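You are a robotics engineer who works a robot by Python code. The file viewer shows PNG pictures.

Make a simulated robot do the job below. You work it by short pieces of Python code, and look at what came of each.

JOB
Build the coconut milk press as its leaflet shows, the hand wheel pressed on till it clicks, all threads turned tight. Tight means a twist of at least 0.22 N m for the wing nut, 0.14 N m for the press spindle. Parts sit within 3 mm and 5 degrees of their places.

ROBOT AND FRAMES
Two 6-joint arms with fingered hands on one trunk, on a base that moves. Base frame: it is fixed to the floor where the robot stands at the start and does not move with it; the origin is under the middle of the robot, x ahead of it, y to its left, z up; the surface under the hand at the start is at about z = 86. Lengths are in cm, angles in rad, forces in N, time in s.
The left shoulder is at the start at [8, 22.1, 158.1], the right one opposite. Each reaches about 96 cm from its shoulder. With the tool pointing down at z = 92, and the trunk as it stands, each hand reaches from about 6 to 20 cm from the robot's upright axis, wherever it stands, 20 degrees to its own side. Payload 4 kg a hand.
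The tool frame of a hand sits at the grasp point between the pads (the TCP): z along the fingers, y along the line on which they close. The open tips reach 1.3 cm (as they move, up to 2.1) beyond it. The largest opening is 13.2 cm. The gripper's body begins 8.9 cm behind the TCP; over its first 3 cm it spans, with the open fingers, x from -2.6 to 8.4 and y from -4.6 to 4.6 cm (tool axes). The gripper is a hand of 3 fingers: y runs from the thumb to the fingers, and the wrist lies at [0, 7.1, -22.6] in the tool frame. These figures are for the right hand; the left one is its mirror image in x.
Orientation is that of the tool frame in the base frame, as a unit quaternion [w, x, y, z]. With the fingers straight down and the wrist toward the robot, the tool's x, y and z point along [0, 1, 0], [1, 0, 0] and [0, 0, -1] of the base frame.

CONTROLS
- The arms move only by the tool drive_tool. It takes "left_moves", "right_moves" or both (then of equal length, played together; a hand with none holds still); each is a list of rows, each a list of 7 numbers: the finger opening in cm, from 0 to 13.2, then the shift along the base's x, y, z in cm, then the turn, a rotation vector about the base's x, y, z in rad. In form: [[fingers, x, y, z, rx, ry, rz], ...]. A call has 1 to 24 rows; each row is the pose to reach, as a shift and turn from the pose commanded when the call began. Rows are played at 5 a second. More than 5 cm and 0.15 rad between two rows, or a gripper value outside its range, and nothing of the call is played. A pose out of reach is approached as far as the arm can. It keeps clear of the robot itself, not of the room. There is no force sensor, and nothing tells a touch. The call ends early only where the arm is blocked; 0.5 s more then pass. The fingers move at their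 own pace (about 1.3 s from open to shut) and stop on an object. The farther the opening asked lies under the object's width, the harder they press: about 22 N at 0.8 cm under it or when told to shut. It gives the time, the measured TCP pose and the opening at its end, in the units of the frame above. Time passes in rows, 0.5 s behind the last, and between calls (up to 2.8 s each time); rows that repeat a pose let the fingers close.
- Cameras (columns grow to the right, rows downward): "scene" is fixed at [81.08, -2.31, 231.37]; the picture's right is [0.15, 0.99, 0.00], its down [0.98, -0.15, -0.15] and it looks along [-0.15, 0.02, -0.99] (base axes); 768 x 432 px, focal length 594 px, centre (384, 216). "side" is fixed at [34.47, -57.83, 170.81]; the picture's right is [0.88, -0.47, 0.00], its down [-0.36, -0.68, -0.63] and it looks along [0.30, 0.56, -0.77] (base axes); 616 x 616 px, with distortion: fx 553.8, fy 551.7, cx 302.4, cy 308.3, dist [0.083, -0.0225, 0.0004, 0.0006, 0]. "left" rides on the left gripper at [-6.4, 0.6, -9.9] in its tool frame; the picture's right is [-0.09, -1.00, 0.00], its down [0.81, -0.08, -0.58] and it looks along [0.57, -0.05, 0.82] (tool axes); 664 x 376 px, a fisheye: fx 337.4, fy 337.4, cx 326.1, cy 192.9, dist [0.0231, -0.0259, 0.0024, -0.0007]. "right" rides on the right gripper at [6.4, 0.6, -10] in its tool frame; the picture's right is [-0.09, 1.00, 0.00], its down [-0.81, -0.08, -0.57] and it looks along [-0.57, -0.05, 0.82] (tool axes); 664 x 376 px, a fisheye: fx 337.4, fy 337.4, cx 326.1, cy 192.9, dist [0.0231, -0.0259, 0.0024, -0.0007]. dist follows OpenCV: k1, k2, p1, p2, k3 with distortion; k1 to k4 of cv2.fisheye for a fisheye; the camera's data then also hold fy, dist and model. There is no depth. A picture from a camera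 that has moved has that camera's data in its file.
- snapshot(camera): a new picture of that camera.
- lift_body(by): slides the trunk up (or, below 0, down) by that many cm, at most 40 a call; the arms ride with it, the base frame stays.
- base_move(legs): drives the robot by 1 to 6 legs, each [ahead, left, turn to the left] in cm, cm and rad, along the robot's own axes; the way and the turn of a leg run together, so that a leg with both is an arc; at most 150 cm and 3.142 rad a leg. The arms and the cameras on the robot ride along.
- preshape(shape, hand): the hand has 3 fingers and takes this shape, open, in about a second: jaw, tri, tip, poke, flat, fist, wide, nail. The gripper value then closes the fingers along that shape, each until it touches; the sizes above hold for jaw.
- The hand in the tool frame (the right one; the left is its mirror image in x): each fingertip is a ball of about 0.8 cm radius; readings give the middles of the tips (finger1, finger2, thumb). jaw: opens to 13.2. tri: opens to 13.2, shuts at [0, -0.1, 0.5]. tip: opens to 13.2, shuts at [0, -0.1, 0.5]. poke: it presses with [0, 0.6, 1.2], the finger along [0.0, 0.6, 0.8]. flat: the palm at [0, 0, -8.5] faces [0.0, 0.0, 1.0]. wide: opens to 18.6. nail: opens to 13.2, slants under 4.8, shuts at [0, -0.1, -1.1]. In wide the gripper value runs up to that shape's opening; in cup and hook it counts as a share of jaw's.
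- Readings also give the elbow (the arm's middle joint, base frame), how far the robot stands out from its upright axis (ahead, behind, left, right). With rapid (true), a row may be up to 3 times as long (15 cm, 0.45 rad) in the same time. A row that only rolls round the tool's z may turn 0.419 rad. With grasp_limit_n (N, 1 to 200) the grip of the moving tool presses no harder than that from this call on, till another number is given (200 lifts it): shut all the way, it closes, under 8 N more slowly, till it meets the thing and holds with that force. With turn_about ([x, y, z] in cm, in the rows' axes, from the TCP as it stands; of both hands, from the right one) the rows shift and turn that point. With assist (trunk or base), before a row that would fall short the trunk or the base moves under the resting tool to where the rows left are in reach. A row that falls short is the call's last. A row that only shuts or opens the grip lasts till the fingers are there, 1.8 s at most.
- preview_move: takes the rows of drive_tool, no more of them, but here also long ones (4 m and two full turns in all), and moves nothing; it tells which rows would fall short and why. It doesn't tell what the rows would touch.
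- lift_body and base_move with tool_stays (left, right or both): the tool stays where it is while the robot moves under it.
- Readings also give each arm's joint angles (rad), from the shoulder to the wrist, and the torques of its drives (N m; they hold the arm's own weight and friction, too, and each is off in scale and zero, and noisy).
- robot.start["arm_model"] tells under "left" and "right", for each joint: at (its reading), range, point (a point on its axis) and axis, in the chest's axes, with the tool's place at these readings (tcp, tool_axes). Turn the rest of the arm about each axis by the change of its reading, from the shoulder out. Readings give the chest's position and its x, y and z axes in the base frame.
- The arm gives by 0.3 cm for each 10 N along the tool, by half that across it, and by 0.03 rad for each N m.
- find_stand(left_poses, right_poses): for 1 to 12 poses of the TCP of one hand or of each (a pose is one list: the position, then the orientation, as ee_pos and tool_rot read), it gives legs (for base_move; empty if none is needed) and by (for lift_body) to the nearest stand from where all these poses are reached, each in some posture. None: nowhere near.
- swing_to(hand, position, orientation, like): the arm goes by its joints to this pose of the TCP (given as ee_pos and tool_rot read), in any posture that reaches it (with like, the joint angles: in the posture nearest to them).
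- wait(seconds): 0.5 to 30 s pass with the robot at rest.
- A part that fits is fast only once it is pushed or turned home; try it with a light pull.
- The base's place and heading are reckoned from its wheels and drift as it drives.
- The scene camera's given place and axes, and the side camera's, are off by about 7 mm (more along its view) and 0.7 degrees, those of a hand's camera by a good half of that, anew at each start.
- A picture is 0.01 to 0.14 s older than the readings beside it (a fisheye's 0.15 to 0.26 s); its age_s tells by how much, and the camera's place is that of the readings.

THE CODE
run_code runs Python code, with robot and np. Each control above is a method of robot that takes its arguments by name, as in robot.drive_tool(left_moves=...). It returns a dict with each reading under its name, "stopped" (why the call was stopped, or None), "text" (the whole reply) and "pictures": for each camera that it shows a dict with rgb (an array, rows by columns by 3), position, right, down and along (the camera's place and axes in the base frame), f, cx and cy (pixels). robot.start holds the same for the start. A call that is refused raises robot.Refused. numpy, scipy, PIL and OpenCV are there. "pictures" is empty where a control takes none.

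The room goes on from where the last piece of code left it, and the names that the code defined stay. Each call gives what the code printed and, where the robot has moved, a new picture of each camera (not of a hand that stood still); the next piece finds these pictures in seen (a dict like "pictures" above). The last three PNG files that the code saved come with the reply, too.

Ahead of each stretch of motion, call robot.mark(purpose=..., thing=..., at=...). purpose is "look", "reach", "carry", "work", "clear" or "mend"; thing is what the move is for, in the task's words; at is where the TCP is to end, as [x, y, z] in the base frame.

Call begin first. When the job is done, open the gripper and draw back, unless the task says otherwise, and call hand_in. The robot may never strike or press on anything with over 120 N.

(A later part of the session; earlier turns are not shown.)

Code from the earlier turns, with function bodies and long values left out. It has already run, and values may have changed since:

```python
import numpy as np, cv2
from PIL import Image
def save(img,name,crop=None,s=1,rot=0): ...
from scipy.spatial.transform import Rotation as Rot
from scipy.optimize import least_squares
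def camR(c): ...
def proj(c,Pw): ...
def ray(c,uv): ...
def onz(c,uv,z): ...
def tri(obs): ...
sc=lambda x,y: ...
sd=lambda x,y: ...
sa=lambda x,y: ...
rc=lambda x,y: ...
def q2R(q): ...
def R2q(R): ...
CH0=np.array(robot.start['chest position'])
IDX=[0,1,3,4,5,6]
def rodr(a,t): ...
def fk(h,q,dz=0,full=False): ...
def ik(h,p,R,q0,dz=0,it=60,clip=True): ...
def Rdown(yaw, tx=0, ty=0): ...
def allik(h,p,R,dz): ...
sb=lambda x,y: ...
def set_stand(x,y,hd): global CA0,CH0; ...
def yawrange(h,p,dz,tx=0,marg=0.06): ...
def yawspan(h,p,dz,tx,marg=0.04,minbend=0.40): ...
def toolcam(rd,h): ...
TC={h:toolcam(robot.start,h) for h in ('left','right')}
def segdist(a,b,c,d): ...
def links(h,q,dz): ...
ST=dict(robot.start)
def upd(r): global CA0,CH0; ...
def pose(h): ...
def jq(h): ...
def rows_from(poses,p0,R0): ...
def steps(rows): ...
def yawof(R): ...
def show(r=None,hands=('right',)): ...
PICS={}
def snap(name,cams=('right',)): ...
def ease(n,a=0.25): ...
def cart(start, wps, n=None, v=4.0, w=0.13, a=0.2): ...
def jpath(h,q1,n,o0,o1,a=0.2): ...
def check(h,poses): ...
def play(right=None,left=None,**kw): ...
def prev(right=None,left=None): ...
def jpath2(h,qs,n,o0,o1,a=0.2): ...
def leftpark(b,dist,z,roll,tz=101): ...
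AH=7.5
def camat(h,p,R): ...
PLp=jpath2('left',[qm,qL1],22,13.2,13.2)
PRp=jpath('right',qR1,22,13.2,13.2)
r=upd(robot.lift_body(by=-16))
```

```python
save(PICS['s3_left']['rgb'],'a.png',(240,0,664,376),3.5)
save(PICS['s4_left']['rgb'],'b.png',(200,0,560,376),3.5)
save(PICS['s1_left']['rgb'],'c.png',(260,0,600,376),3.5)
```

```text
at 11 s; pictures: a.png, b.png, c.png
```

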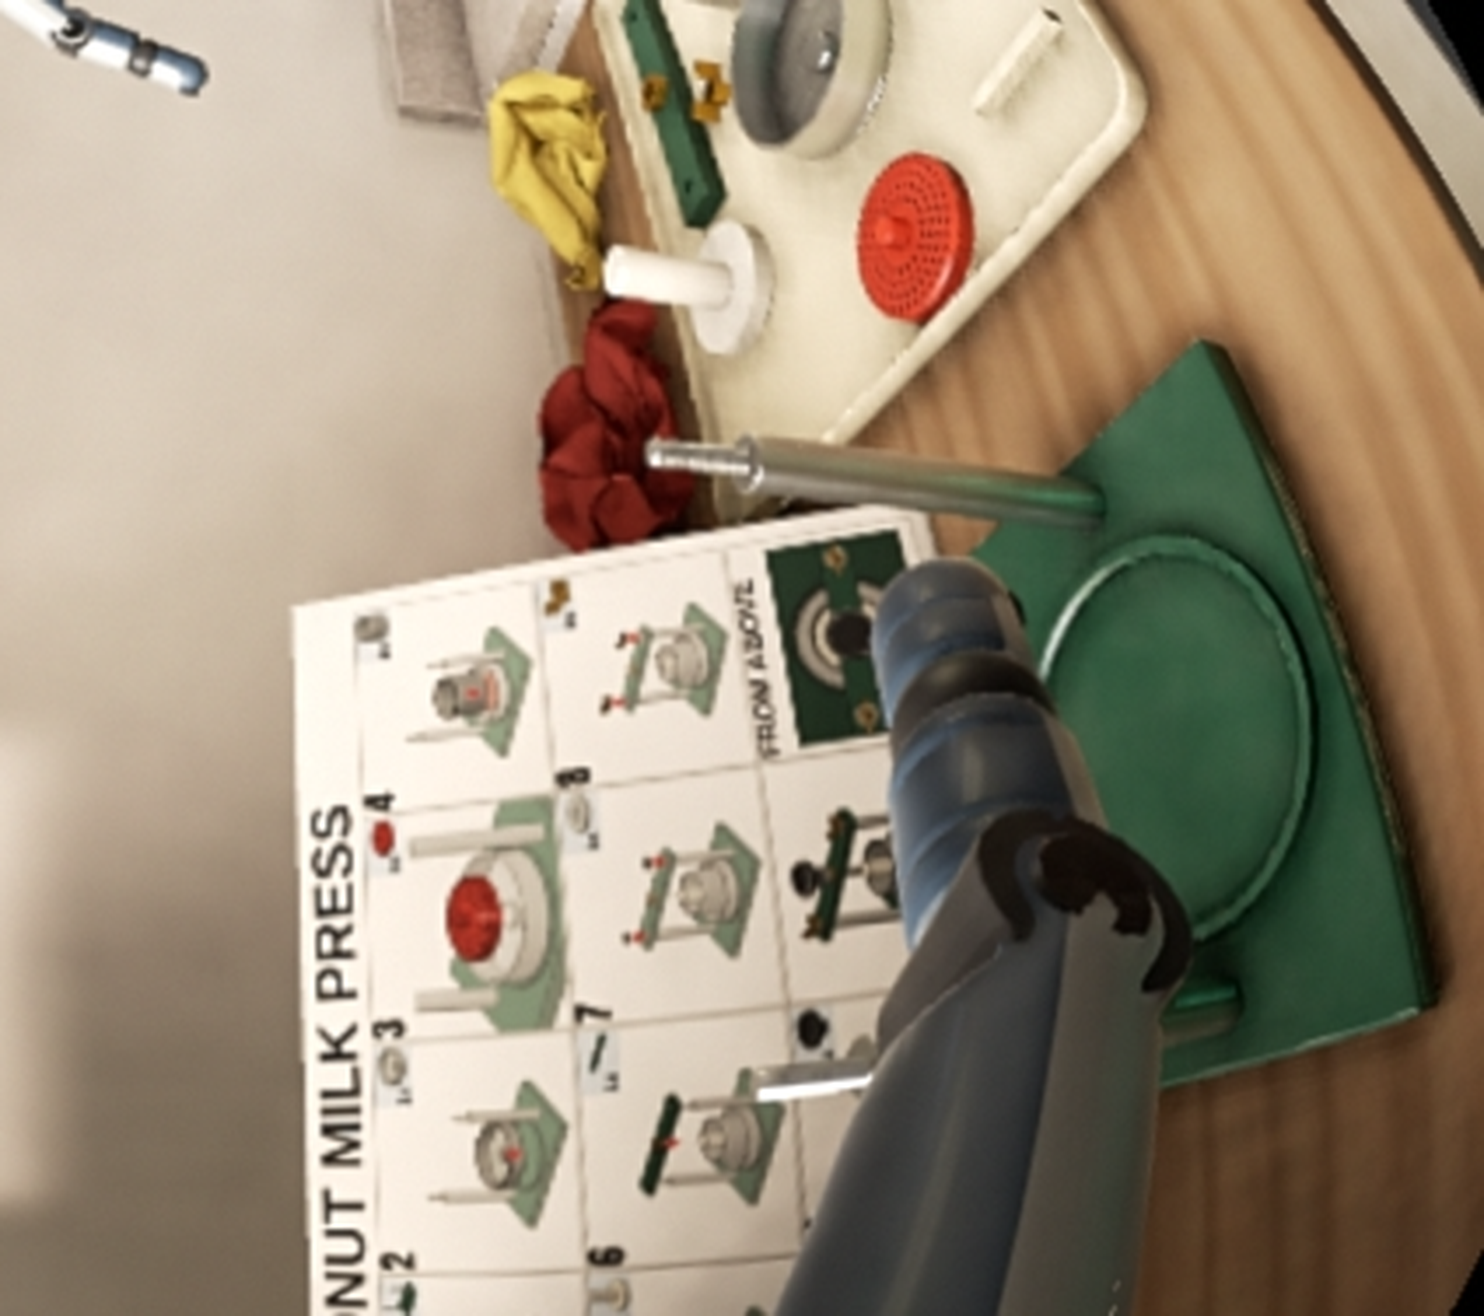

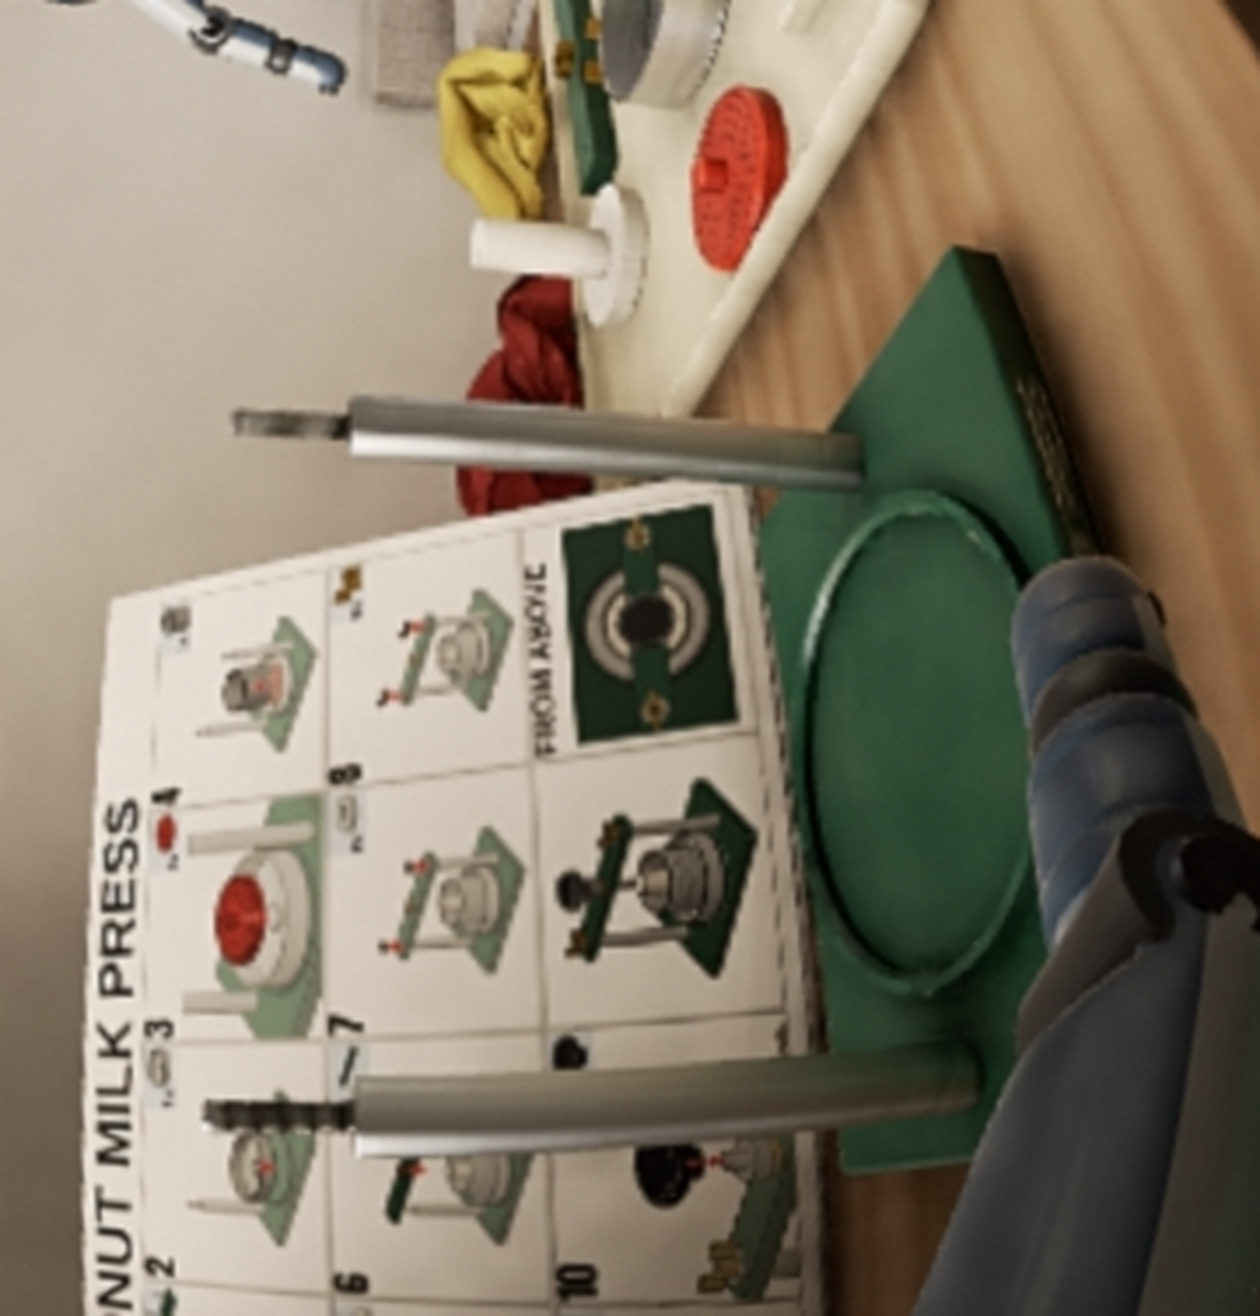

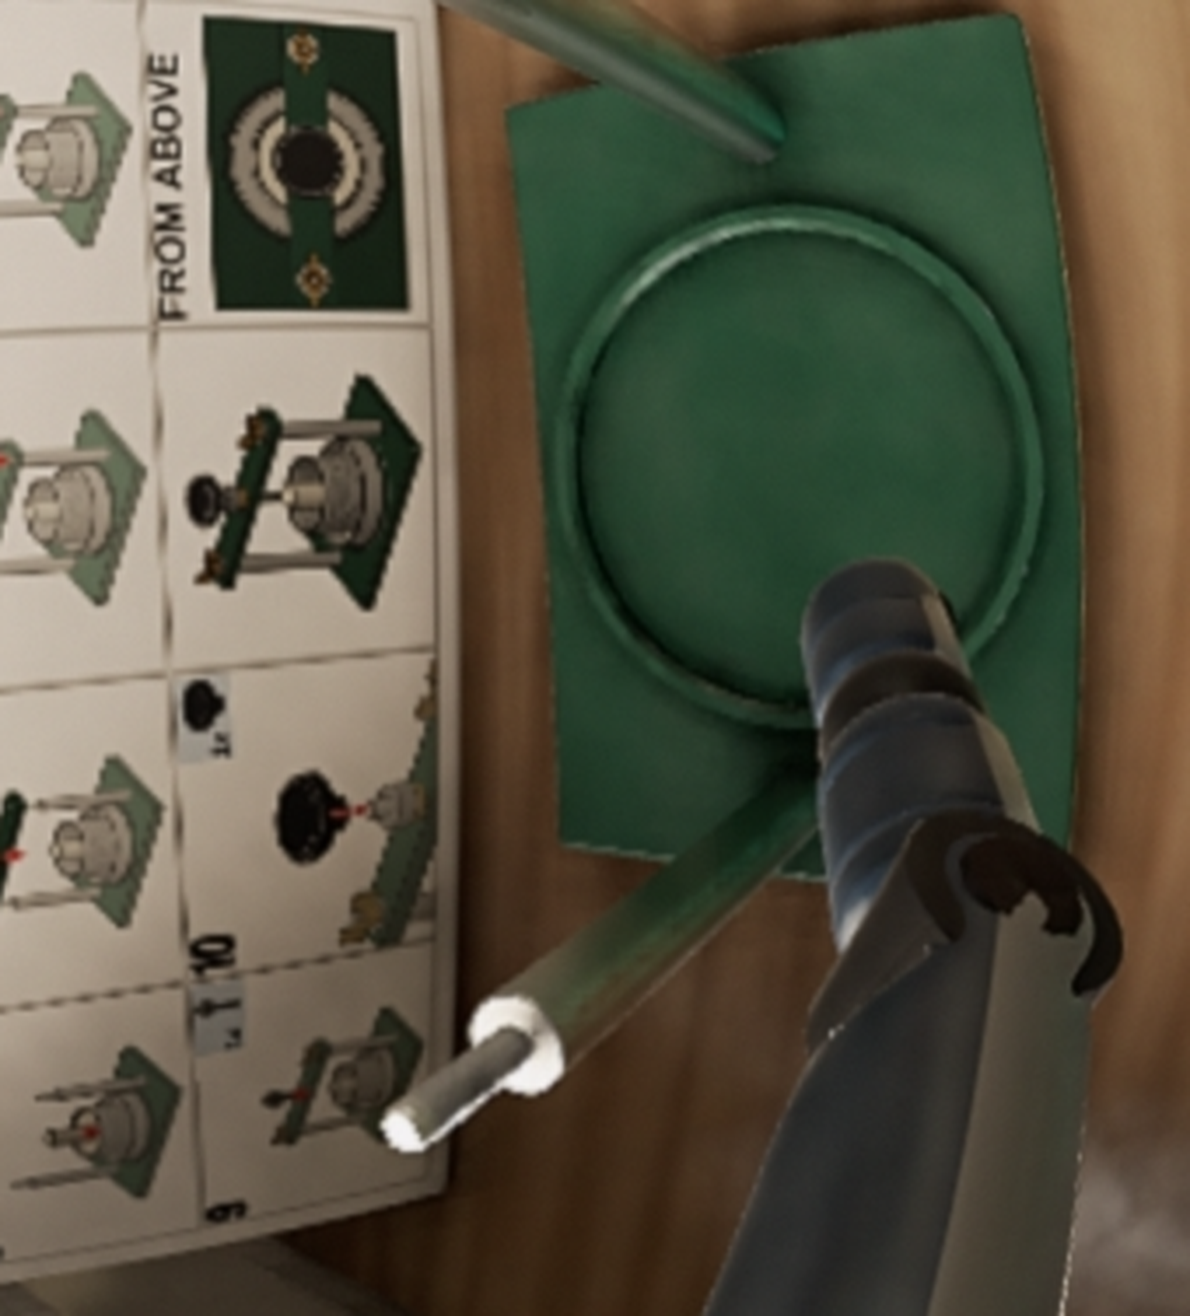

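```python
OBS={}
def add(pic,org,s,**pts):
    for k,(x,y) in pts.items(): OBS[(pic,k)]=np.array([org[0]+x/s,org[1]+y/s])
add('s3_right',(70,0),4,boss=(983,107),knob=(703,449),w1f=(1113,322),w1n=(1238,448),w2f=(902,530),w2n=(1024,636),bFR=(428,692),bNR=(738,892),bNL=(514,1139),pRs=(441,1108),pRt=(413,1186),stand=(70,237),faBR=(388,572),faTR=(260,588))
add('s4_right',(0,0),2.4,boss=(737,111),knob=(496,416),wash2=(1067,17),w1f=(853,309),w1n=(961,411),w2f=(673,475),w2n=(775,553),bNR=(558,721),stand=(35,234),faTR=(160,520),faTL=(129,595))
add('s4_scene',(400,80),5,bNR=(92,497),bNL=(490,326),bFL=(616,590),bFR=(216,767),pRs=(226,560),pLs=(583,404),pLt=(598,388),lBL=(931,578),lTL=(1295,818),lTR=(328,1168),faBR=(175,863),faBL=(352,803),faTL=(388,850),faTR=(208,913),stand=(282,1235),Ltip0=(345,85),Ltip1=(397,110),Ltip2=(337,170))
add('s0_scene',(180,160),4,boss=(592,431),knob=(802,342),w1f=(581,298),w1n=(555,211),w2f=(735,246),w2n=(708,158),pist=(749,631),wash1=(303,449),wash2=(412,410),holeR=(343,783),holeL=(622,678),brass=(481,731),spin=(190,588),wing1=(216,508),wing2=(532,629))
add('s4_side',(80,40),5,bNL=(422,1043),bFL=(695,884),bFR=(1018,1140),bNR=(743,1320),pLt=(520,634),pLs=(534,703),pRt=(812,856),pRs=(819,926),lTL=(805,72),lTR=(1479,510),lBL=(601,696),faTL=(1061,902),faTR=(1200,1016),faBR=(1143,1139),faBL=(1008,1023),Ltip1=(250,745),Ltip0=(213,787),Ltip2=(283,1076))
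add('s4_side',(240,250),4,boss=(546,453),pist=(708,127),w1f=(388,515),w1n=(286,586),wash2=(629,660),wash1=(755,782),holeL=(820,325),holeR=(1142,578),brass=(979,434),spin=(1051,729),Rtip1=(526,410),Rtip0=(588,410),wing1=(901,879),wing2=(824,437))
add('s3_left',(240,0),3.5,pRt=(654,453),pRs=(748,464),pLt=(762,1086),bNR=(1199,340),bNL=(1419,1012),lTR=(292,607),faTR=(767,550),faTL=(801,748),faBR=(897,530),knob=(887,231),pist=(614,271),boss=(824,52),holeL=(688,186),brass=(650,93),Rtip2=(185,74))
add('s4_left',(200,0),3.5,pRt=(235,422),pRs=(352,427),pLt=(205,1114),pLs=(357,1116),bNR=(956,246),bFL=(842,1172),lTR=(112,599),faTR=(562,529),faTL=(579,745),faBR=(711,504),faBL=(739,721),knob=(698,173),pist=(474,244),Rtip2=(324,70))
add('s1_left',(260,0),3.5,bFR=(507,110),bNR=(1015,14),bFL=(560,845),pLt=(401,1130),pLs=(517,1044),faTR=(203,17),faBR=(395,31),faTL=(217,308),faBL=(410,310))
add('s0_right',(330,0),4,wash1=(551,484),wash2=(501,77),holeR=(1281,498))
add('s1_right',(0,0),1,wash1=(231,11),wash2=(144,5.5))
add('s4_right',(0,0),2.4,Rtip0=(1250,322),Rtip2=(327,460))
add('s4_left',(200,0),3.5,Ltip2=(1085,625))
CAL={'scene':np.zeros(6),'side':np.zeros(6),'left':np.zeros(6),'right':np.zeros(6),'pre':np.zeros(3)}; PD={}
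def toolpose(name,cal=None,pd=None,h=None):
    cal=cal or CAL; pd=PD if pd is None else pd
    pc=PICS[name]; p=pc['tp'].copy(); R=pc['tR']
    if name in pd: p=p+pd[name][:3]; R=Rot.from_rotvec(pd[name][3:]).as_matrix()@R
    if name[:3] in ('s0_','s1_','s2_'):
        Rz=Rot.from_rotvec([0,0,cal['pre'][2]]).as_matrix(); p=Rz@p+[cal['pre'][0],cal['pre'][1],0]; R=Rz@R
    return p,R
def cam(name,cal=None,pd=None):
    cal=cal or CAL; pc=PICS[name]; k=pc['cam']; c=dict(pc); d=cal[k]
    if k in ('left','right'):
        p,R=toolpose(name,cal,pd); pos=p+R@(TC[k][0]+d[:3]); Rc=R@TC[k][1]@Rot.from_rotvec(d[3:]).as_matrix()
    else: pos=pc['position']+d[:3]; Rc=camR(pc)@Rot.from_rotvec(d[3:]).as_matrix()
    c.update(position=pos,right=Rc[:,0],down=Rc[:,1],along=Rc[:,2]); return c
PT={}
def ba(verbose=True,sp=0.07,sr=0.003):
    global CAL,PD
    names=sorted({k for p,k in OBS if 'tip' not in k}); pics=sorted({p for p,k in OBS})
    hp=sorted({p for p in pics if PICS[p]['cam'] in ('left','right')}|{p.split('_')[0]+('_left' if k[0]=='L' else '_right') for p,k in OBS if 'tip' in k})
    for n in names:
        if n not in PT: PT[n]=tri([(cam(p),uv) for (p,k),uv in OBS.items() if k==n])[0]
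    ck=['scene','side','left','right']
    x0=np.concatenate([CAL[k] for k in ck]+[CAL['pre']]+[PD.get(p,np.zeros(6)) for p in hp]+[PT[n] for n in names])
    by={p:[(k,uv) for (pp,k),uv in OBS.items() if pp==p] for p in pics}
    def un(x):
        cal={k:x[6*i:6*i+6] for i,k in enumerate(ck)}; cal['pre']=x[24:27]; o=27
        pd={p:x[o+6*i:o+6*i+6] for i,p in enumerate(hp)}; o+=6*len(hp)
        return cal,pd,{n:x[o+3*i:o+3*i+3] for i,n in enumerate(names)}
    def f(x,det=False):
        cal,pd,pt=un(x); r=[]; dd={}
        for p in pics:
            c=cam(p,cal,pd); X=[]; w=[]
            for k,uv in by[p]:
                if 'tip' in k:
                    nm=p.split('_')[0]+('_left' if k[0]=='L' else '_right'); tp,tR=toolpose(nm,cal,pd); X.append(tp+tR@PICS[nm]['tips'][int(k[-1])]); w.append(1/2.5 if nm==p else 1/0.9)
                else: X.append(pt[k]); w.append(1/0.5)
            e=proj(c,X)-np.array([uv for k,uv in by[p]]); r.append((e*np.array(w)[:,None]).ravel())
            for (k,uv),ee in zip(by[p],e): dd[(p,k)]=ee
        if det: return dd
        for k in ck: r.append(cal[k]/(np.array([.7,.7,.9,.01,.01,.01]) if k in ('scene','side') else np.array([.25,.25,.25,.006,.006,.006])))
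        r.append(cal['pre']/[.3,.3,.005])
        for p in hp: r.append(pd[p]/[sp,sp,sp,sr,sr,sr])
        return np.concatenate(r)
    s=least_squares(f,x0,loss='soft_l1',f_scale=2.0,x_scale='jac',max_nfev=40)
    CAL,PD,pt=un(s.x); PT.update(pt); dd=f(s.x,True)
    if verbose:
        print('rms',np.sqrt(np.mean([e@e/2 for e in dd.values()])).round(2),{k:v.round(1).tolist() for k,v in dd.items() if np.abs(v).max()>1.3})
        for k in CAL: print(k,CAL[k][:3],CAL[k][3:]*1000)
    return s
s=ba()
for p in PD: print(p,PD[p][:3],PD[p][3:]*1000)
print({k:v.round(2).tolist() for k,v in PT.items()})
```

```text
rms 0.64 {('s3_right', 'stand'): [-0.3, 1.5], ('s4_right', 'stand'): [-0.0, -1.4], ('s4_right', 'faTL'): [-0.1, 8.2], ('s4_right', 'Rtip2'): [-1.7, 1.8], ('s4_scene', 'Ltip1'): [-0.7, 1.4]}
scene [ 0.474 -0.311  1.19 ] [-12.583   4.144   2.172]
side [-0.708  0.097  0.655] [4.334 6.033 3.236]
left [ 0.334 -0.301 -0.138] [-3.086 -0.834  1.538]
right [-0.27   0.054  0.226] [13.483  1.887 -4.055]
pre [-0.05  -0.066 -0.001] []
s0_right [-0.017  0.001 -0.011] [-0.071  0.312  0.394]
s1_left [-0.023 -0.018  0.06 ] [-1.097 -3.345 -2.195]
s1_right [ 0.038  0.014 -0.001] [ 0.473 -1.315 -0.733]
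s3_left [ 0.257  0.046 -0.072] [2.289 0.503 3.109]
s3_right [ 0.05   0.032 -0.049] [-2.899  0.026 -0.97 ]
s4_left [-0.14  -0.01   0.021] [-1.057  2.118 -0.156]
s4_right [-0.075 -0.065  0.039] [ 2.412 -1.699  3.376]
{'bFL': [62.91, 35.56, 87.85], 'bFR': [68.53, 14.55, 87.74], 'bNL': [48.7, 31.91, 87.4], 'bNR': [54.26, 10.75, 87.78], 'boss': [72.64, -14.54, 86.96], 'brass': [89.45, -23.41, 88.73], 'faBL': [71.27, 20.88, 87.64], 'faBR': [72.97, 11.99, 87.72], 'faTL': [74.48, 21.44, 92.79], 'faTR': [75.96, 12.53, 93.03], 'holeL': [87.61, -14.78, 88.01], 'holeR': [91.24, -32.06, 87.8], 'knob': [69.25, -1.01, 88.61], 'lBL': [64.55, 51.53, 86.71], 'lTL': [79.43, 54.84, 112.21], 'lTR': [87.39, 13.36, 112.55], 'pLs': [56.28, 31.7, 102.69], 'pLt': [56.3, 31.71, 105.88], 'pRs': [60.79, 14.68, 102.74], 'pRt': [60.72, 14.68, 105.92], 'pist': [85.8, -6.57, 94.82], 'spin': [78.56, -37.75, 95.41], 'stand': [91.35, 14.19, 86.29], 'w1f': [64.65, -13.9, 87.15], 'w1n': [58.84, -15.05, 87.25], 'w2f': [62.75, -4.19, 87.35], 'w2n': [56.95, -5.1, 87.07], 'wash1': [71.08, -32.05, 87.65], 'wash2': [69.76, -25.15, 87.72], 'wing1': [73.87, -37.8, 87.09], 'wing2': [84.0, -19.79, 87.57]}
at 11 s; pictures: none, as the robot has not moved
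```

```python
del OBS[('s4_right','faTL')]
s=ba(sp=0.12,sr=0.003)
print({k:v.round(2).tolist() for k,v in PT.items() if k[0] in 'bpkhsw'})
from scipy.ndimage import map_coordinates, gaussian_filter
from PIL import ImageDraw
def circ(c,r,n=72,a0=0,a1=360,R=None):
    a=np.radians(np.linspace(a0,a1,n)); X=np.stack([r*np.cos(a),r*np.sin(a),0*a],1)
    if R is not None: X=X@R.T
    return X+np.array(c,float)
def overlay(name,curves,crop,s,fn=None,pts=(),rot=0,gain=1.0,c=None):
    c=c or cam(name); im=Image.fromarray(np.clip(PICS[name]['rgb'].astype(float)*gain,0,255).astype(np.uint8)).crop(crop)
    im=im.resize((int(im.width*s),int(im.height*s)),Image.BICUBIC); d=ImageDraw.Draw(im); cols=['cyan','magenta','yellow','lime','orange','red']
    for i,X in enumerate(curves):
        uv=(proj(c,X)-crop[:2])*s
        for u,v in uv: d.ellipse([u-1,v-1,u+1,v+1],fill=cols[i%6])
    for X in pts:
        u,v=(proj(c,X)[0]-crop[:2])*s; d.line([u-6,v,u+6,v],fill='red'); d.line([u,v-6,u,v+6],fill='red')
    if rot: im=im.rotate(rot,expand=True)
    if fn: im.save(fn)
    return im
def hstack(ims,fn):
    W=sum(i.width for i in ims); H=max(i.height for i in ims); o=Image.new('RGB',(W,H)); x=0
    for i in ims: o.paste(i,(x,0)); x+=i.width
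    o.save(fn)
def edges(name,X,out,rng=3,pol=0,thr=4,c=None,ch=None):
    # X: points of a curve, out: points a little outside it; gives the edge pixels found along the normals
    c=c or cam(name); I=PICS[name]['rgb'].astype(float); I=gaussian_filter(I,(0.6,0.6,0))
    uv=proj(c,X); t=np.gradient(uv,axis=0); n=np.stack([t[:,1],-t[:,0]],1); n/=np.linalg.norm(n,axis=1,keepdims=True)+1e-9
    n*=np.sign(((proj(c,out)-uv)*n).sum(1))[:,None]; ss=np.arange(-rng,rng+.01,0.25); res=[]
    for i in range(len(X)):
        p=uv[i]+ss[:,None]*n[i]-0.5
        if p.min()<1 or p[:,0].max()>I.shape[1]-2 or p[:,1].max()>I.shape[0]-2: continue
        pr=np.stack([map_coordinates(I[...,k],[p[:,1],p[:,0]],order=1) for k in range(3)],1); g=np.gradient(pr,0.25,axis=0)
        g=(g@np.array(ch) if ch is not None else (np.linalg.norm(g,axis=1)/1.73 if pol==0 else pol*g.mean(1))); g=gaussian_filter(g,1.5); k=g.argmax()
        if 0<k<len(ss)-1 and g[k]>thr:
            d=0.5*(g[k-1]-g[k+1])/(g[k-1]-2*g[k]+g[k+1]); res.append((i,uv[i]+(ss[k]+0.25*d)*n[i],n[i]))
    return res
def fitcirc(views,c0,r0,fix='',rng=3,R=None,it=3,cams=None):
    # views: (picture, a0, a1, polarity); fix: letters of x y z r held
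    x=np.r_[c0,r0].astype(float); free=[i for i,k in enumerate('xyzr') if k not in fix]
    for k in range(it):
        E=[]
        for vi,(nm,a0,a1,pol) in enumerate(views):
            c=cams[vi] if cams else cam(nm); n=max(8,int((a1-a0)/4)); e=edges(nm,circ(x[:3],x[3],n,a0,a1,R),circ(x[:3],x[3]*1.05,n,a0,a1,R),rng if k==0 else min(rng,2),pol,c=c)
            if e: E.append((c,n,a0,a1,[q[0] for q in e],np.array([q[1] for q in e]),np.array([q[2] for q in e])))
        def f(y):
            z=x.copy(); z[free]=y
            return np.concatenate([((proj(c,circ(z[:3],z[3],n,a0,a1,R)[ii])-uv)*nn).sum(1) for c,n,a0,a1,ii,uv,nn in E])
        s=least_squares(f,x[free],loss='cauchy',f_scale=0.4); x[free]=s.x
    return x,round(float(np.median(np.abs(s.fun))),2),len(s.fun)
b=PT['boss']
bw=fitcirc([('s3_right',30,270,1),('s4_right',30,270,1),('s0_scene',0,360,1)],[b[0],b[1],89.3],5.9,rng=5); print('bowl',bw)
bw=bw[0]
hstack([overlay('s4_right',[circ(bw[:3],bw[3]),circ([bw[0],bw[1],86.4],bw[3])],(210,0,410,150),4),overlay('s3_side',[circ(bw[:3],bw[3]),circ([bw[0],bw[1],86.4],bw[3])],(335,320,425,405),7)],'a.png')
ctr=(PT['pLs']+PT['pRs'])/2; print(ctr)
cv=[circ([ctr[0],ctr[1],88.2],6.0),circ([ctr[0],ctr[1],88.2],6.4)]
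hstack([overlay('s1_left',cv,(405,45,575,220),4.5,gain=1.5),overlay('s4_left',cv,(410,120,520,300),4.5,gain=1.5)],'b.png')
```

```text
rms 0.37 {('s4_right', 'faTR'): [0.0, 1.5], ('s4_right', 'Rtip0'): [1.4, -0.9], ('s4_right', 'Rtip2'): [-1.3, 1.8], ('s4_scene', 'Ltip1'): [-0.6, 1.4]}
scene [ 0.413 -0.288  1.107] [-12.335   3.872   2.11 ]
side [-0.643  0.077  0.598] [4.575 4.807 3.373]
left [ 0.339 -0.275 -0.107] [-2.596 -0.074  1.154]
right [-0.258 -0.018  0.235] [11.4    4.58  -1.909]
pre [-0.108 -0.044 -0.   ] []
{'bFL': [62.81, 35.51, 87.92], 'bFR': [68.45, 14.53, 87.77], 'bNL': [48.66, 31.83, 87.54], 'bNR': [54.21, 10.73, 87.84], 'boss': [72.55, -14.56, 87.01], 'brass': [89.34, -23.4, 88.79], 'holeL': [87.49, -14.78, 88.06], 'holeR': [91.1, -32.05, 87.92], 'knob': [69.19, -1.04, 88.63], 'pLs': [56.2, 31.65, 102.74], 'pLt': [56.23, 31.66, 105.92], 'pRs': [60.75, 14.67, 102.77], 'pRt': [60.69, 14.67, 105.94], 'pist': [85.7, -6.57, 94.85], 'spin': [78.47, -37.72, 95.47], 'stand': [91.29, 14.18, 86.11], 'w1f': [64.57, -13.9, 87.21], 'w1n': [58.77, -15.05, 87.34], 'w2f': [62.67, -4.18, 87.34], 'w2n': [56.88, -5.1, 87.11], 'wash1': [70.99, -32.03, 87.73], 'wash2': [69.67, -25.15, 87.81], 'wing1': [73.78, -37.77, 87.17], 'wing2': [83.89, -19.78, 87.63]}
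bowl (array([ 72.563, -14.669,  89.774,   5.923]), 0.23, 168)
[ 58.476  23.16  102.756]
at 11 s; pictures: a.png, b.png
```

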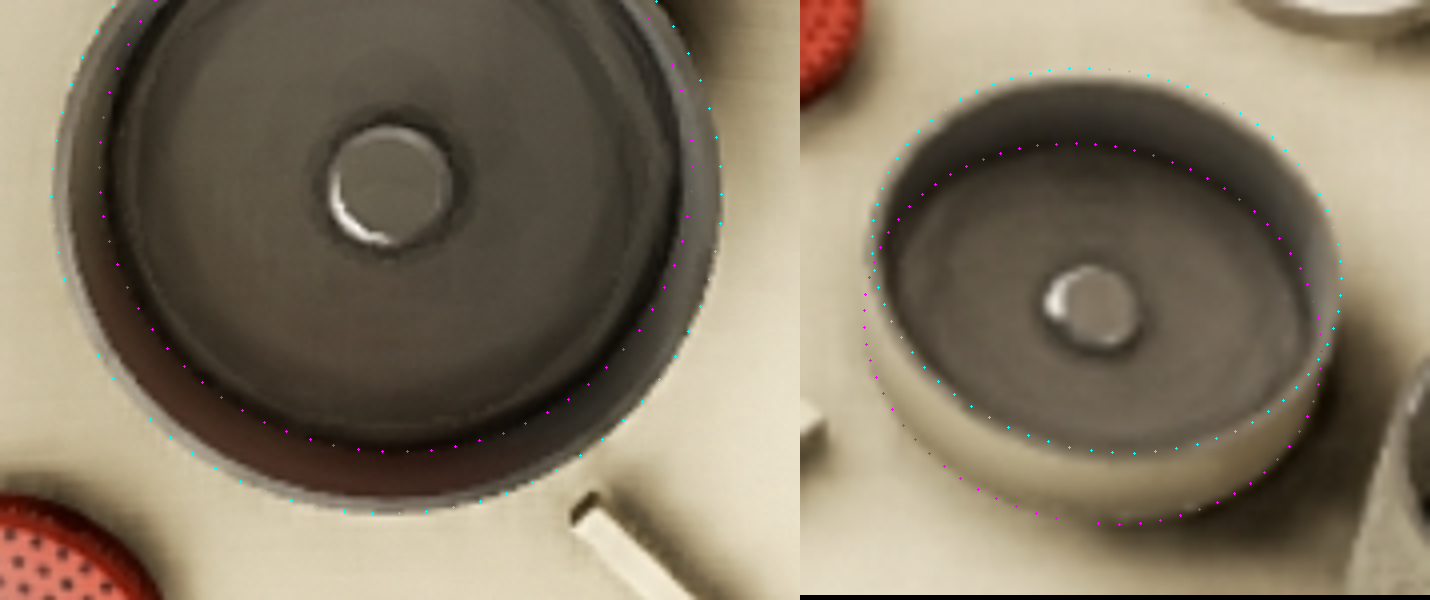

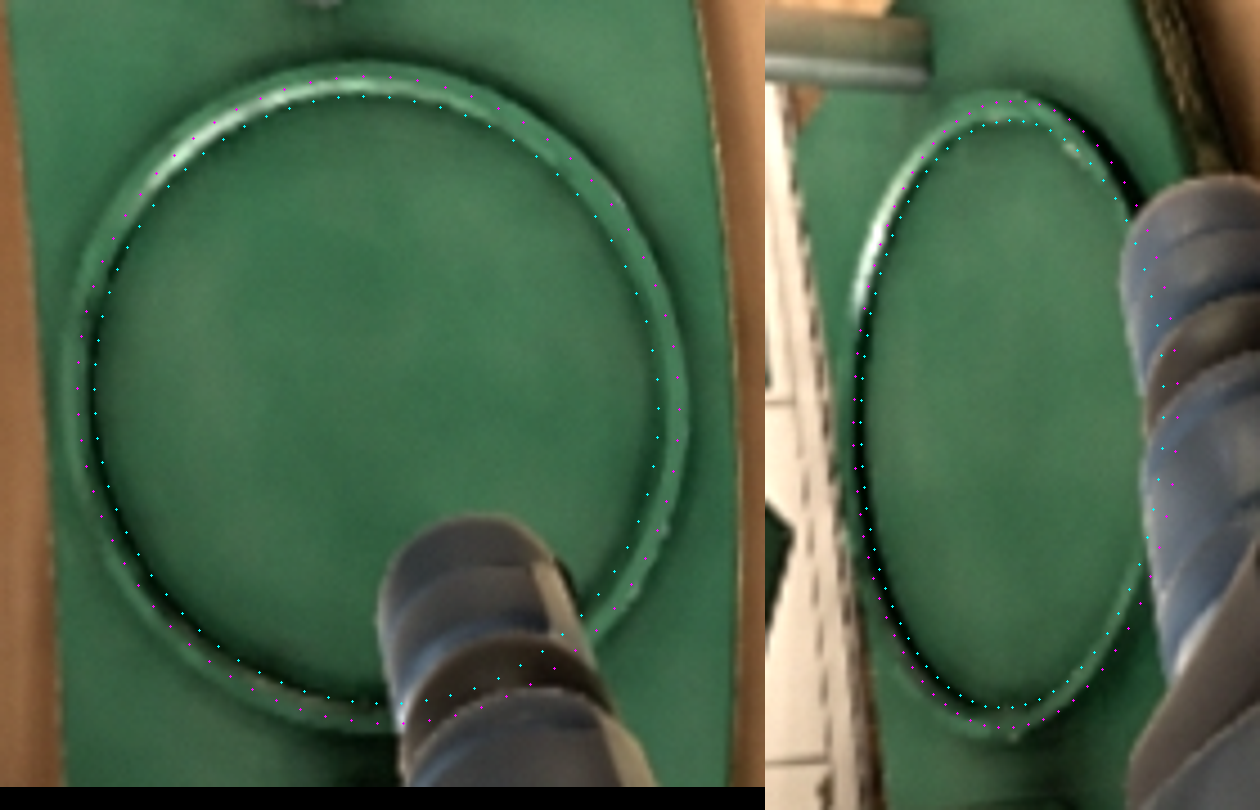

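```python
CMD={}
for h in ('left','right'):
    a,b=PICS['s3_'+h],PICS['s4_'+h]
    CMD[h]=[(a['tp']-[0,0,16]+b['tp'])/2,Rot.from_matrix([a['tR'],b['tR']]).mean().as_matrix(),13.2]
RES=[]
def play(right=None,left=None,**kw):
    r=None; n=len(right if right is not None else left)
    k=int(np.ceil(n/24)); sz=int(np.ceil(n/k))
    for i in range(0,n,sz):
        a={}
        for h,ps in (('right',right),('left',left)):
            if ps is not None: a[h+'_moves']=rows_from(ps[i:i+sz],CMD[h][0],CMD[h][1])
        r=upd(robot.drive_tool(**a,**kw))
        for h,ps in (('right',right),('left',left)):
            if ps is not None: CMD[h]=[np.array(ps[i:i+sz][-1][0],float),ps[i:i+sz][-1][1],ps[i:i+sz][-1][2]]
        if r.get('stopped'):
            print('STOPPED',r['stopped'],r['text'][:600]); break
    return r
def st(h='right'):
    p,R=pose(h); e=p-CMD[h][0]; er=Rot.from_matrix(R@CMD[h][1].T).as_rotvec()*1000
    print('t',ST['t'],h,p,'yaw %.1f'%yawof(R),'err',e.round(2),er.round(0),'open',ST[h+'_opening'],'q',jq(h)[IDX].round(2),'chest',CH0[2])
def go(wps,h='right',n=None,v=4.0,w=0.13,a=0.2,run=True,**kw):
    ps=cart(tuple(CMD[h]),wps,n,v,w,a)
    if not run: return ps
    c=check(h,ps)
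    if float(c[0].split()[1])>0.3: raise Exception('not in reach '+str(c))
    r=play(**{h:ps},**kw); st(h); return r
def grip(o,h='right',n=1,**kw):
    r=play(**{h:[(CMD[h][0],CMD[h][1],o)]*n},**kw); st(h); print('tips',ST[h+'_fingertips']); return r
def snap(name,cams=('right',)):
    for c in cams:
        r=robot.snapshot(camera=c); pc=dict(r['pictures'][c])
        if c in ('left','right'):
            pc['tp'],pc['tR']=pose(c); pc['tips']=np.array(ST[c+'_fingertips']); pc['cmd']=(CMD[c][0].copy(),CMD[c][1].copy())
        pc['cam']=c; PICS[name+'_'+c]=pc
def mark(p,t,at): robot.mark(purpose=p,thing=t,at=[float(x) for x in at])
BOWL=np.array([72.56,-14.63]); RY=Rdown(-120)
mark('reach','drip bowl',[*BOWL,89.3])
go([([*BOWL,97],RY,13.2),([*BOWL,92],RY,13.2,0.6)])
snap('s5',('right','side','left'))
overlay('s5_right',[circ([*BOWL,89.7],5.92)],(0,0,664,376),2,'a.png',pts=[PT['boss']])
print(fitcirc([('s5_right',-60,360-60,1)],[*BOWL,89.7],5.92,fix='r'))
```

```text
t 13.1 right [ 72.6  -14.62  92.06] yaw -119.8 err [0.04 0.01 0.06] [ 3. -5.  4.] open 13.18 q [ 0.2   0.32  1.56  0.6  -1.5   2.15] chest 142.04
(array([ 72.555, -14.537,  89.416,   5.92 ]), 0.38, 53)
at 13 s; pictures: scene, right, side, a.png
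```

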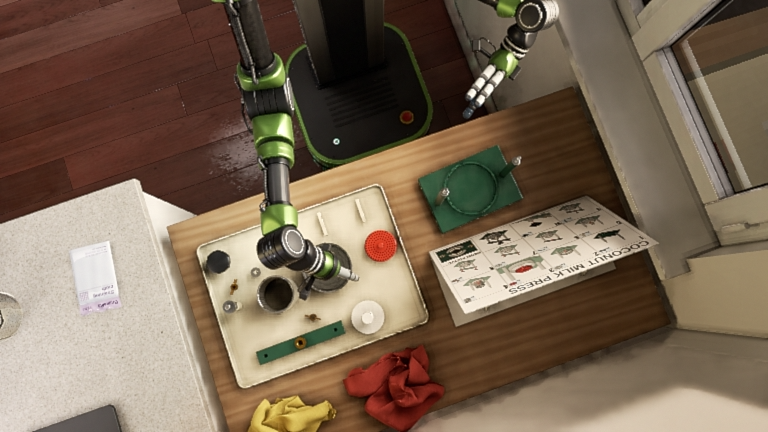

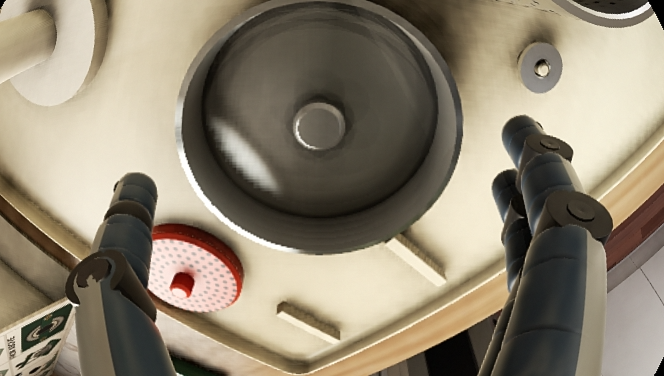

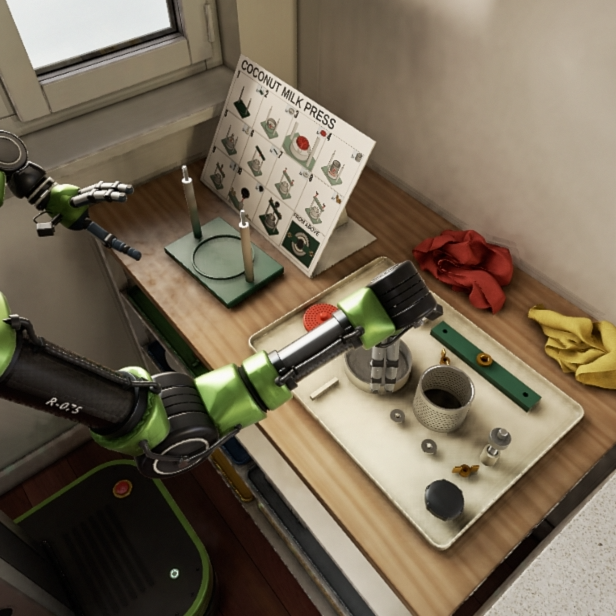

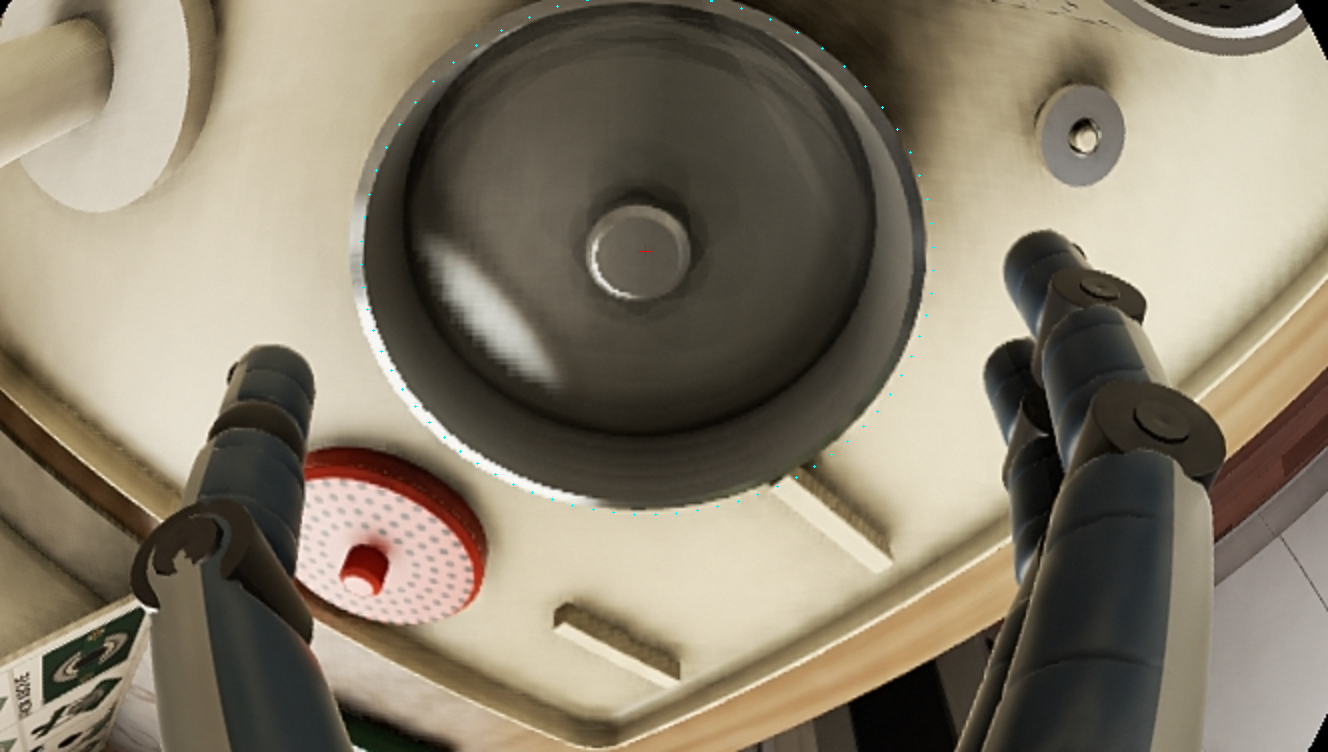

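```python
add('s5_right',(0,0),2,boss=(638,252),wash2=(1085,139),knob=(360,584),w1n=(884,566),w2f=(560,626),w2n=(673,684))
BOWL=np.array([72.56,-14.57])
go([([*BOWL,89.0],RY,13.2)],v=1.2)
grip(10.5,grasp_limit_n=18)
mark('carry','drip bowl',[58.48,23.16,90.5])
go([([*BOWL,94],RY,10.5)],v=2.0)
snap('s6',('right','left'))
```

```text
t 14.3 right [ 72.86 -14.6   88.89] yaw -119.8 err [ 0.3  -0.03 -0.11] [ 5. -3.  4.] open 13.18 q [ 0.2   0.32  1.48  0.61 -1.43  2.1 ] chest 142.04
t 15.5 right [ 72.86 -14.6   88.87] yaw -119.8 err [ 0.3  -0.03 -0.13] [ 3. -5.  4.] open 11.81 q [ 0.2   0.32  1.48  0.61 -1.44  2.1 ] chest 142.04
tips [[1.18, 6.63, 0.59], [-1.21, 6.57, 0.62], [0.04, -6.37, 0.54]]
t 16.8 right [ 72.65 -14.54  94.12] yaw -119.8 err [0.09 0.03 0.12] [ 3. -5.  4.] open 11.79 q [ 0.2   0.34  1.6   0.6  -1.55  2.18] chest 142.04
at 17 s; pictures: scene, right, side
```

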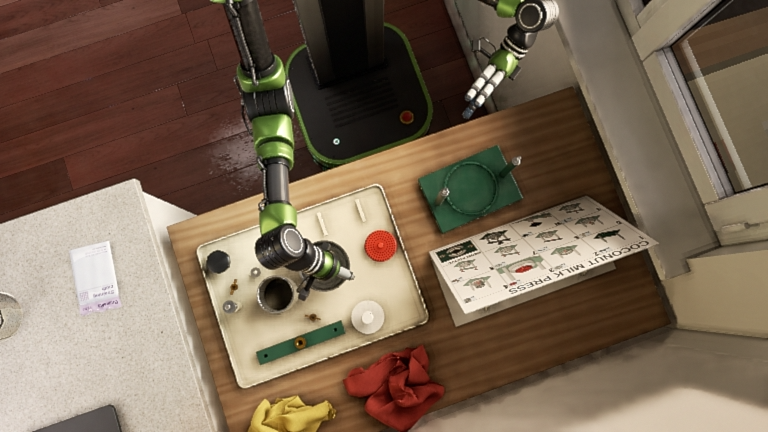

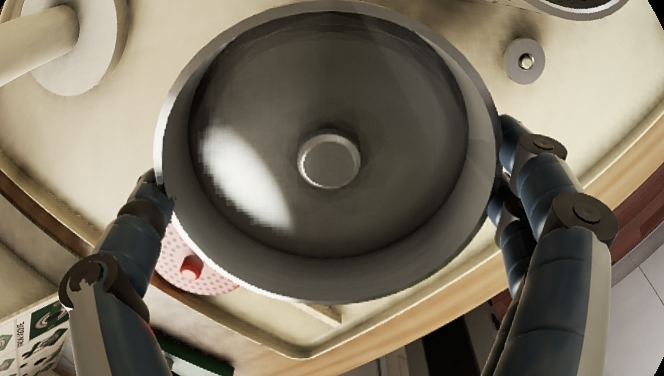

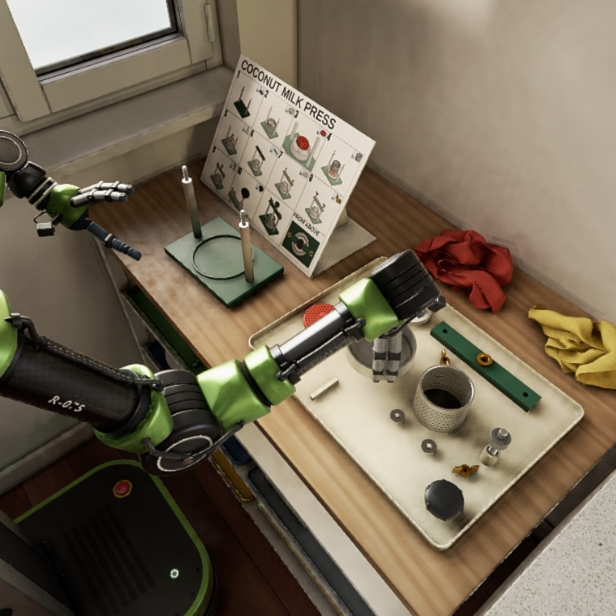

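```python
CMD['right'][1]=Rot.from_rotvec([0.003,-0.0045,0.004]).as_matrix()@CMD['right'][1]
def intool(name,X):
    p,R=toolpose(name); return (np.array(X)-p)@R
p,R=toolpose('s6_right')
f=fitcirc([('s6_right',-110,40,1),('s6_right',80,220,1)],p+[0,0,0.5],5.88,fix='r',rng=7); print(f,intool('s6_right',f[0][:3]))
bo=onz(cam('s6_right'),(329,160),f[0][2]-2.5); print('boss',bo,intool('s6_right',bo))
CT=np.array([58.48,23.16]); RP=Rdown(-114)
ps=go([([71.5,-12,102],RY,10.5),([66,2,111],Rdown(-117),10.5),([60.5,16,112],RP,10.5),([*CT,108],RP,10.5),([*CT,100],RP,10.5,0.8),([*CT,92.6],RP,10.5,0.6)],run=False)
print(len(ps),check('right',ps)); print([np.round(p,1).tolist() for p,R,o in ps])
print(prev(ps[:24]))
```

```text
(array([ 72.48 , -14.935,  94.707,   5.88 ]), 0.5, 37) [ 0.05   0.425 -0.589]
boss [ 72.354 -14.64   92.207] [-0.213  0.243  1.912]
23 ('err 0.01 margin 0.13', array([-0.606,  0.387,  1.481,  0.242, -1.213,  2.779]))
[[72.5, -14.5, 94.5], [72.4, -14.3, 95.8], [72.2, -13.7, 98.0], [71.8, -12.7, 100.7], [71.1, -11.0, 103.4], [70.0, -8.3, 106.1], [68.7, -5.0, 108.4], [67.3, -1.4, 110.1], [65.9, 2.1, 111.0], [64.5, 5.7, 111.4], [63.0, 9.4, 111.7], [61.5, 13.1, 111.9], [60.3, 16.7, 112.0], [59.1, 20.9, 110.4], [58.5, 23.2, 108.0], [58.5, 23.2, 105.0], [58.5, 23.2, 101.6], [58.5, 23.2, 98.8], [58.5, 23.2, 96.4], [58.5, 23.2, 94.6], [58.5, 23.2, 93.5], [58.5, 23.2, 92.8], [58.5, 23.2, 92.6]]
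every row is in reach
right fingertips at the last pose, as now bent (base frame): [[56.9, 16.7, 91.8], [54.7, 17.6, 91.8], [61.1, 29.0, 91.8]]
at 17 s; pictures: scene, side
```

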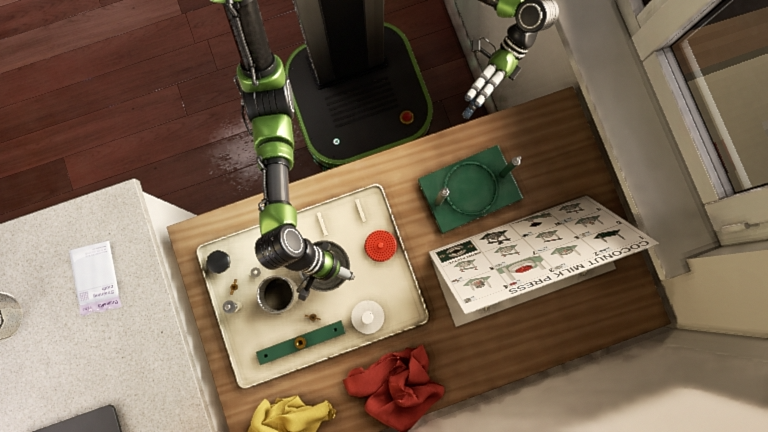

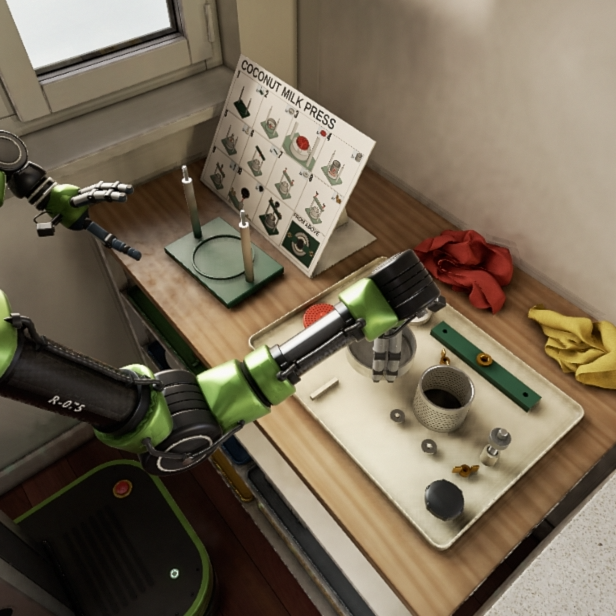

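```python
off=RP@np.array([-0.05,0.25,0]); T=CT-off[:2]
mark('carry','drip bowl',[*T,90.5])
go([([71.5,-12,102],RY,10.5),([66,2,111],Rdown(-117),10.5),([60.3,17,112],RP,10.5),([*T,109],RP,10.5),([*T,100],RP,10.5,0.8),([*T,92.8],RP,10.5,0.6)])
snap('s7',('right','left','side','scene'))
p,R=toolpose('s7_right'); bc=p+R@np.array([-0.05,0.25,-0.55])
cv=[circ(bc,5.88),circ(bc-[0,0,3.2],5.88),circ([*CT,88.35],6.55)]
overlay('s7_left',cv,(300,90,560,340),4.5,'a.png',rot=-90,gain=1.3)
overlay('s7_right',cv,(0,0,664,376),2,'b.png',pts=[PT['pRs'],PT['bNL'],PT['bNR'],PT['bFL'],PT['pLs']])
```

```text
t 21.8 right [58.84 23.49 92.69] yaw -114.1 err [ 0.21  0.12 -0.11] [-7.  4. -2.] open 11.7 q [-0.61  0.4   1.47  0.24 -1.22  2.78] chest 142.03
at 22 s; pictures: scene, right, side, a.png, b.png
```

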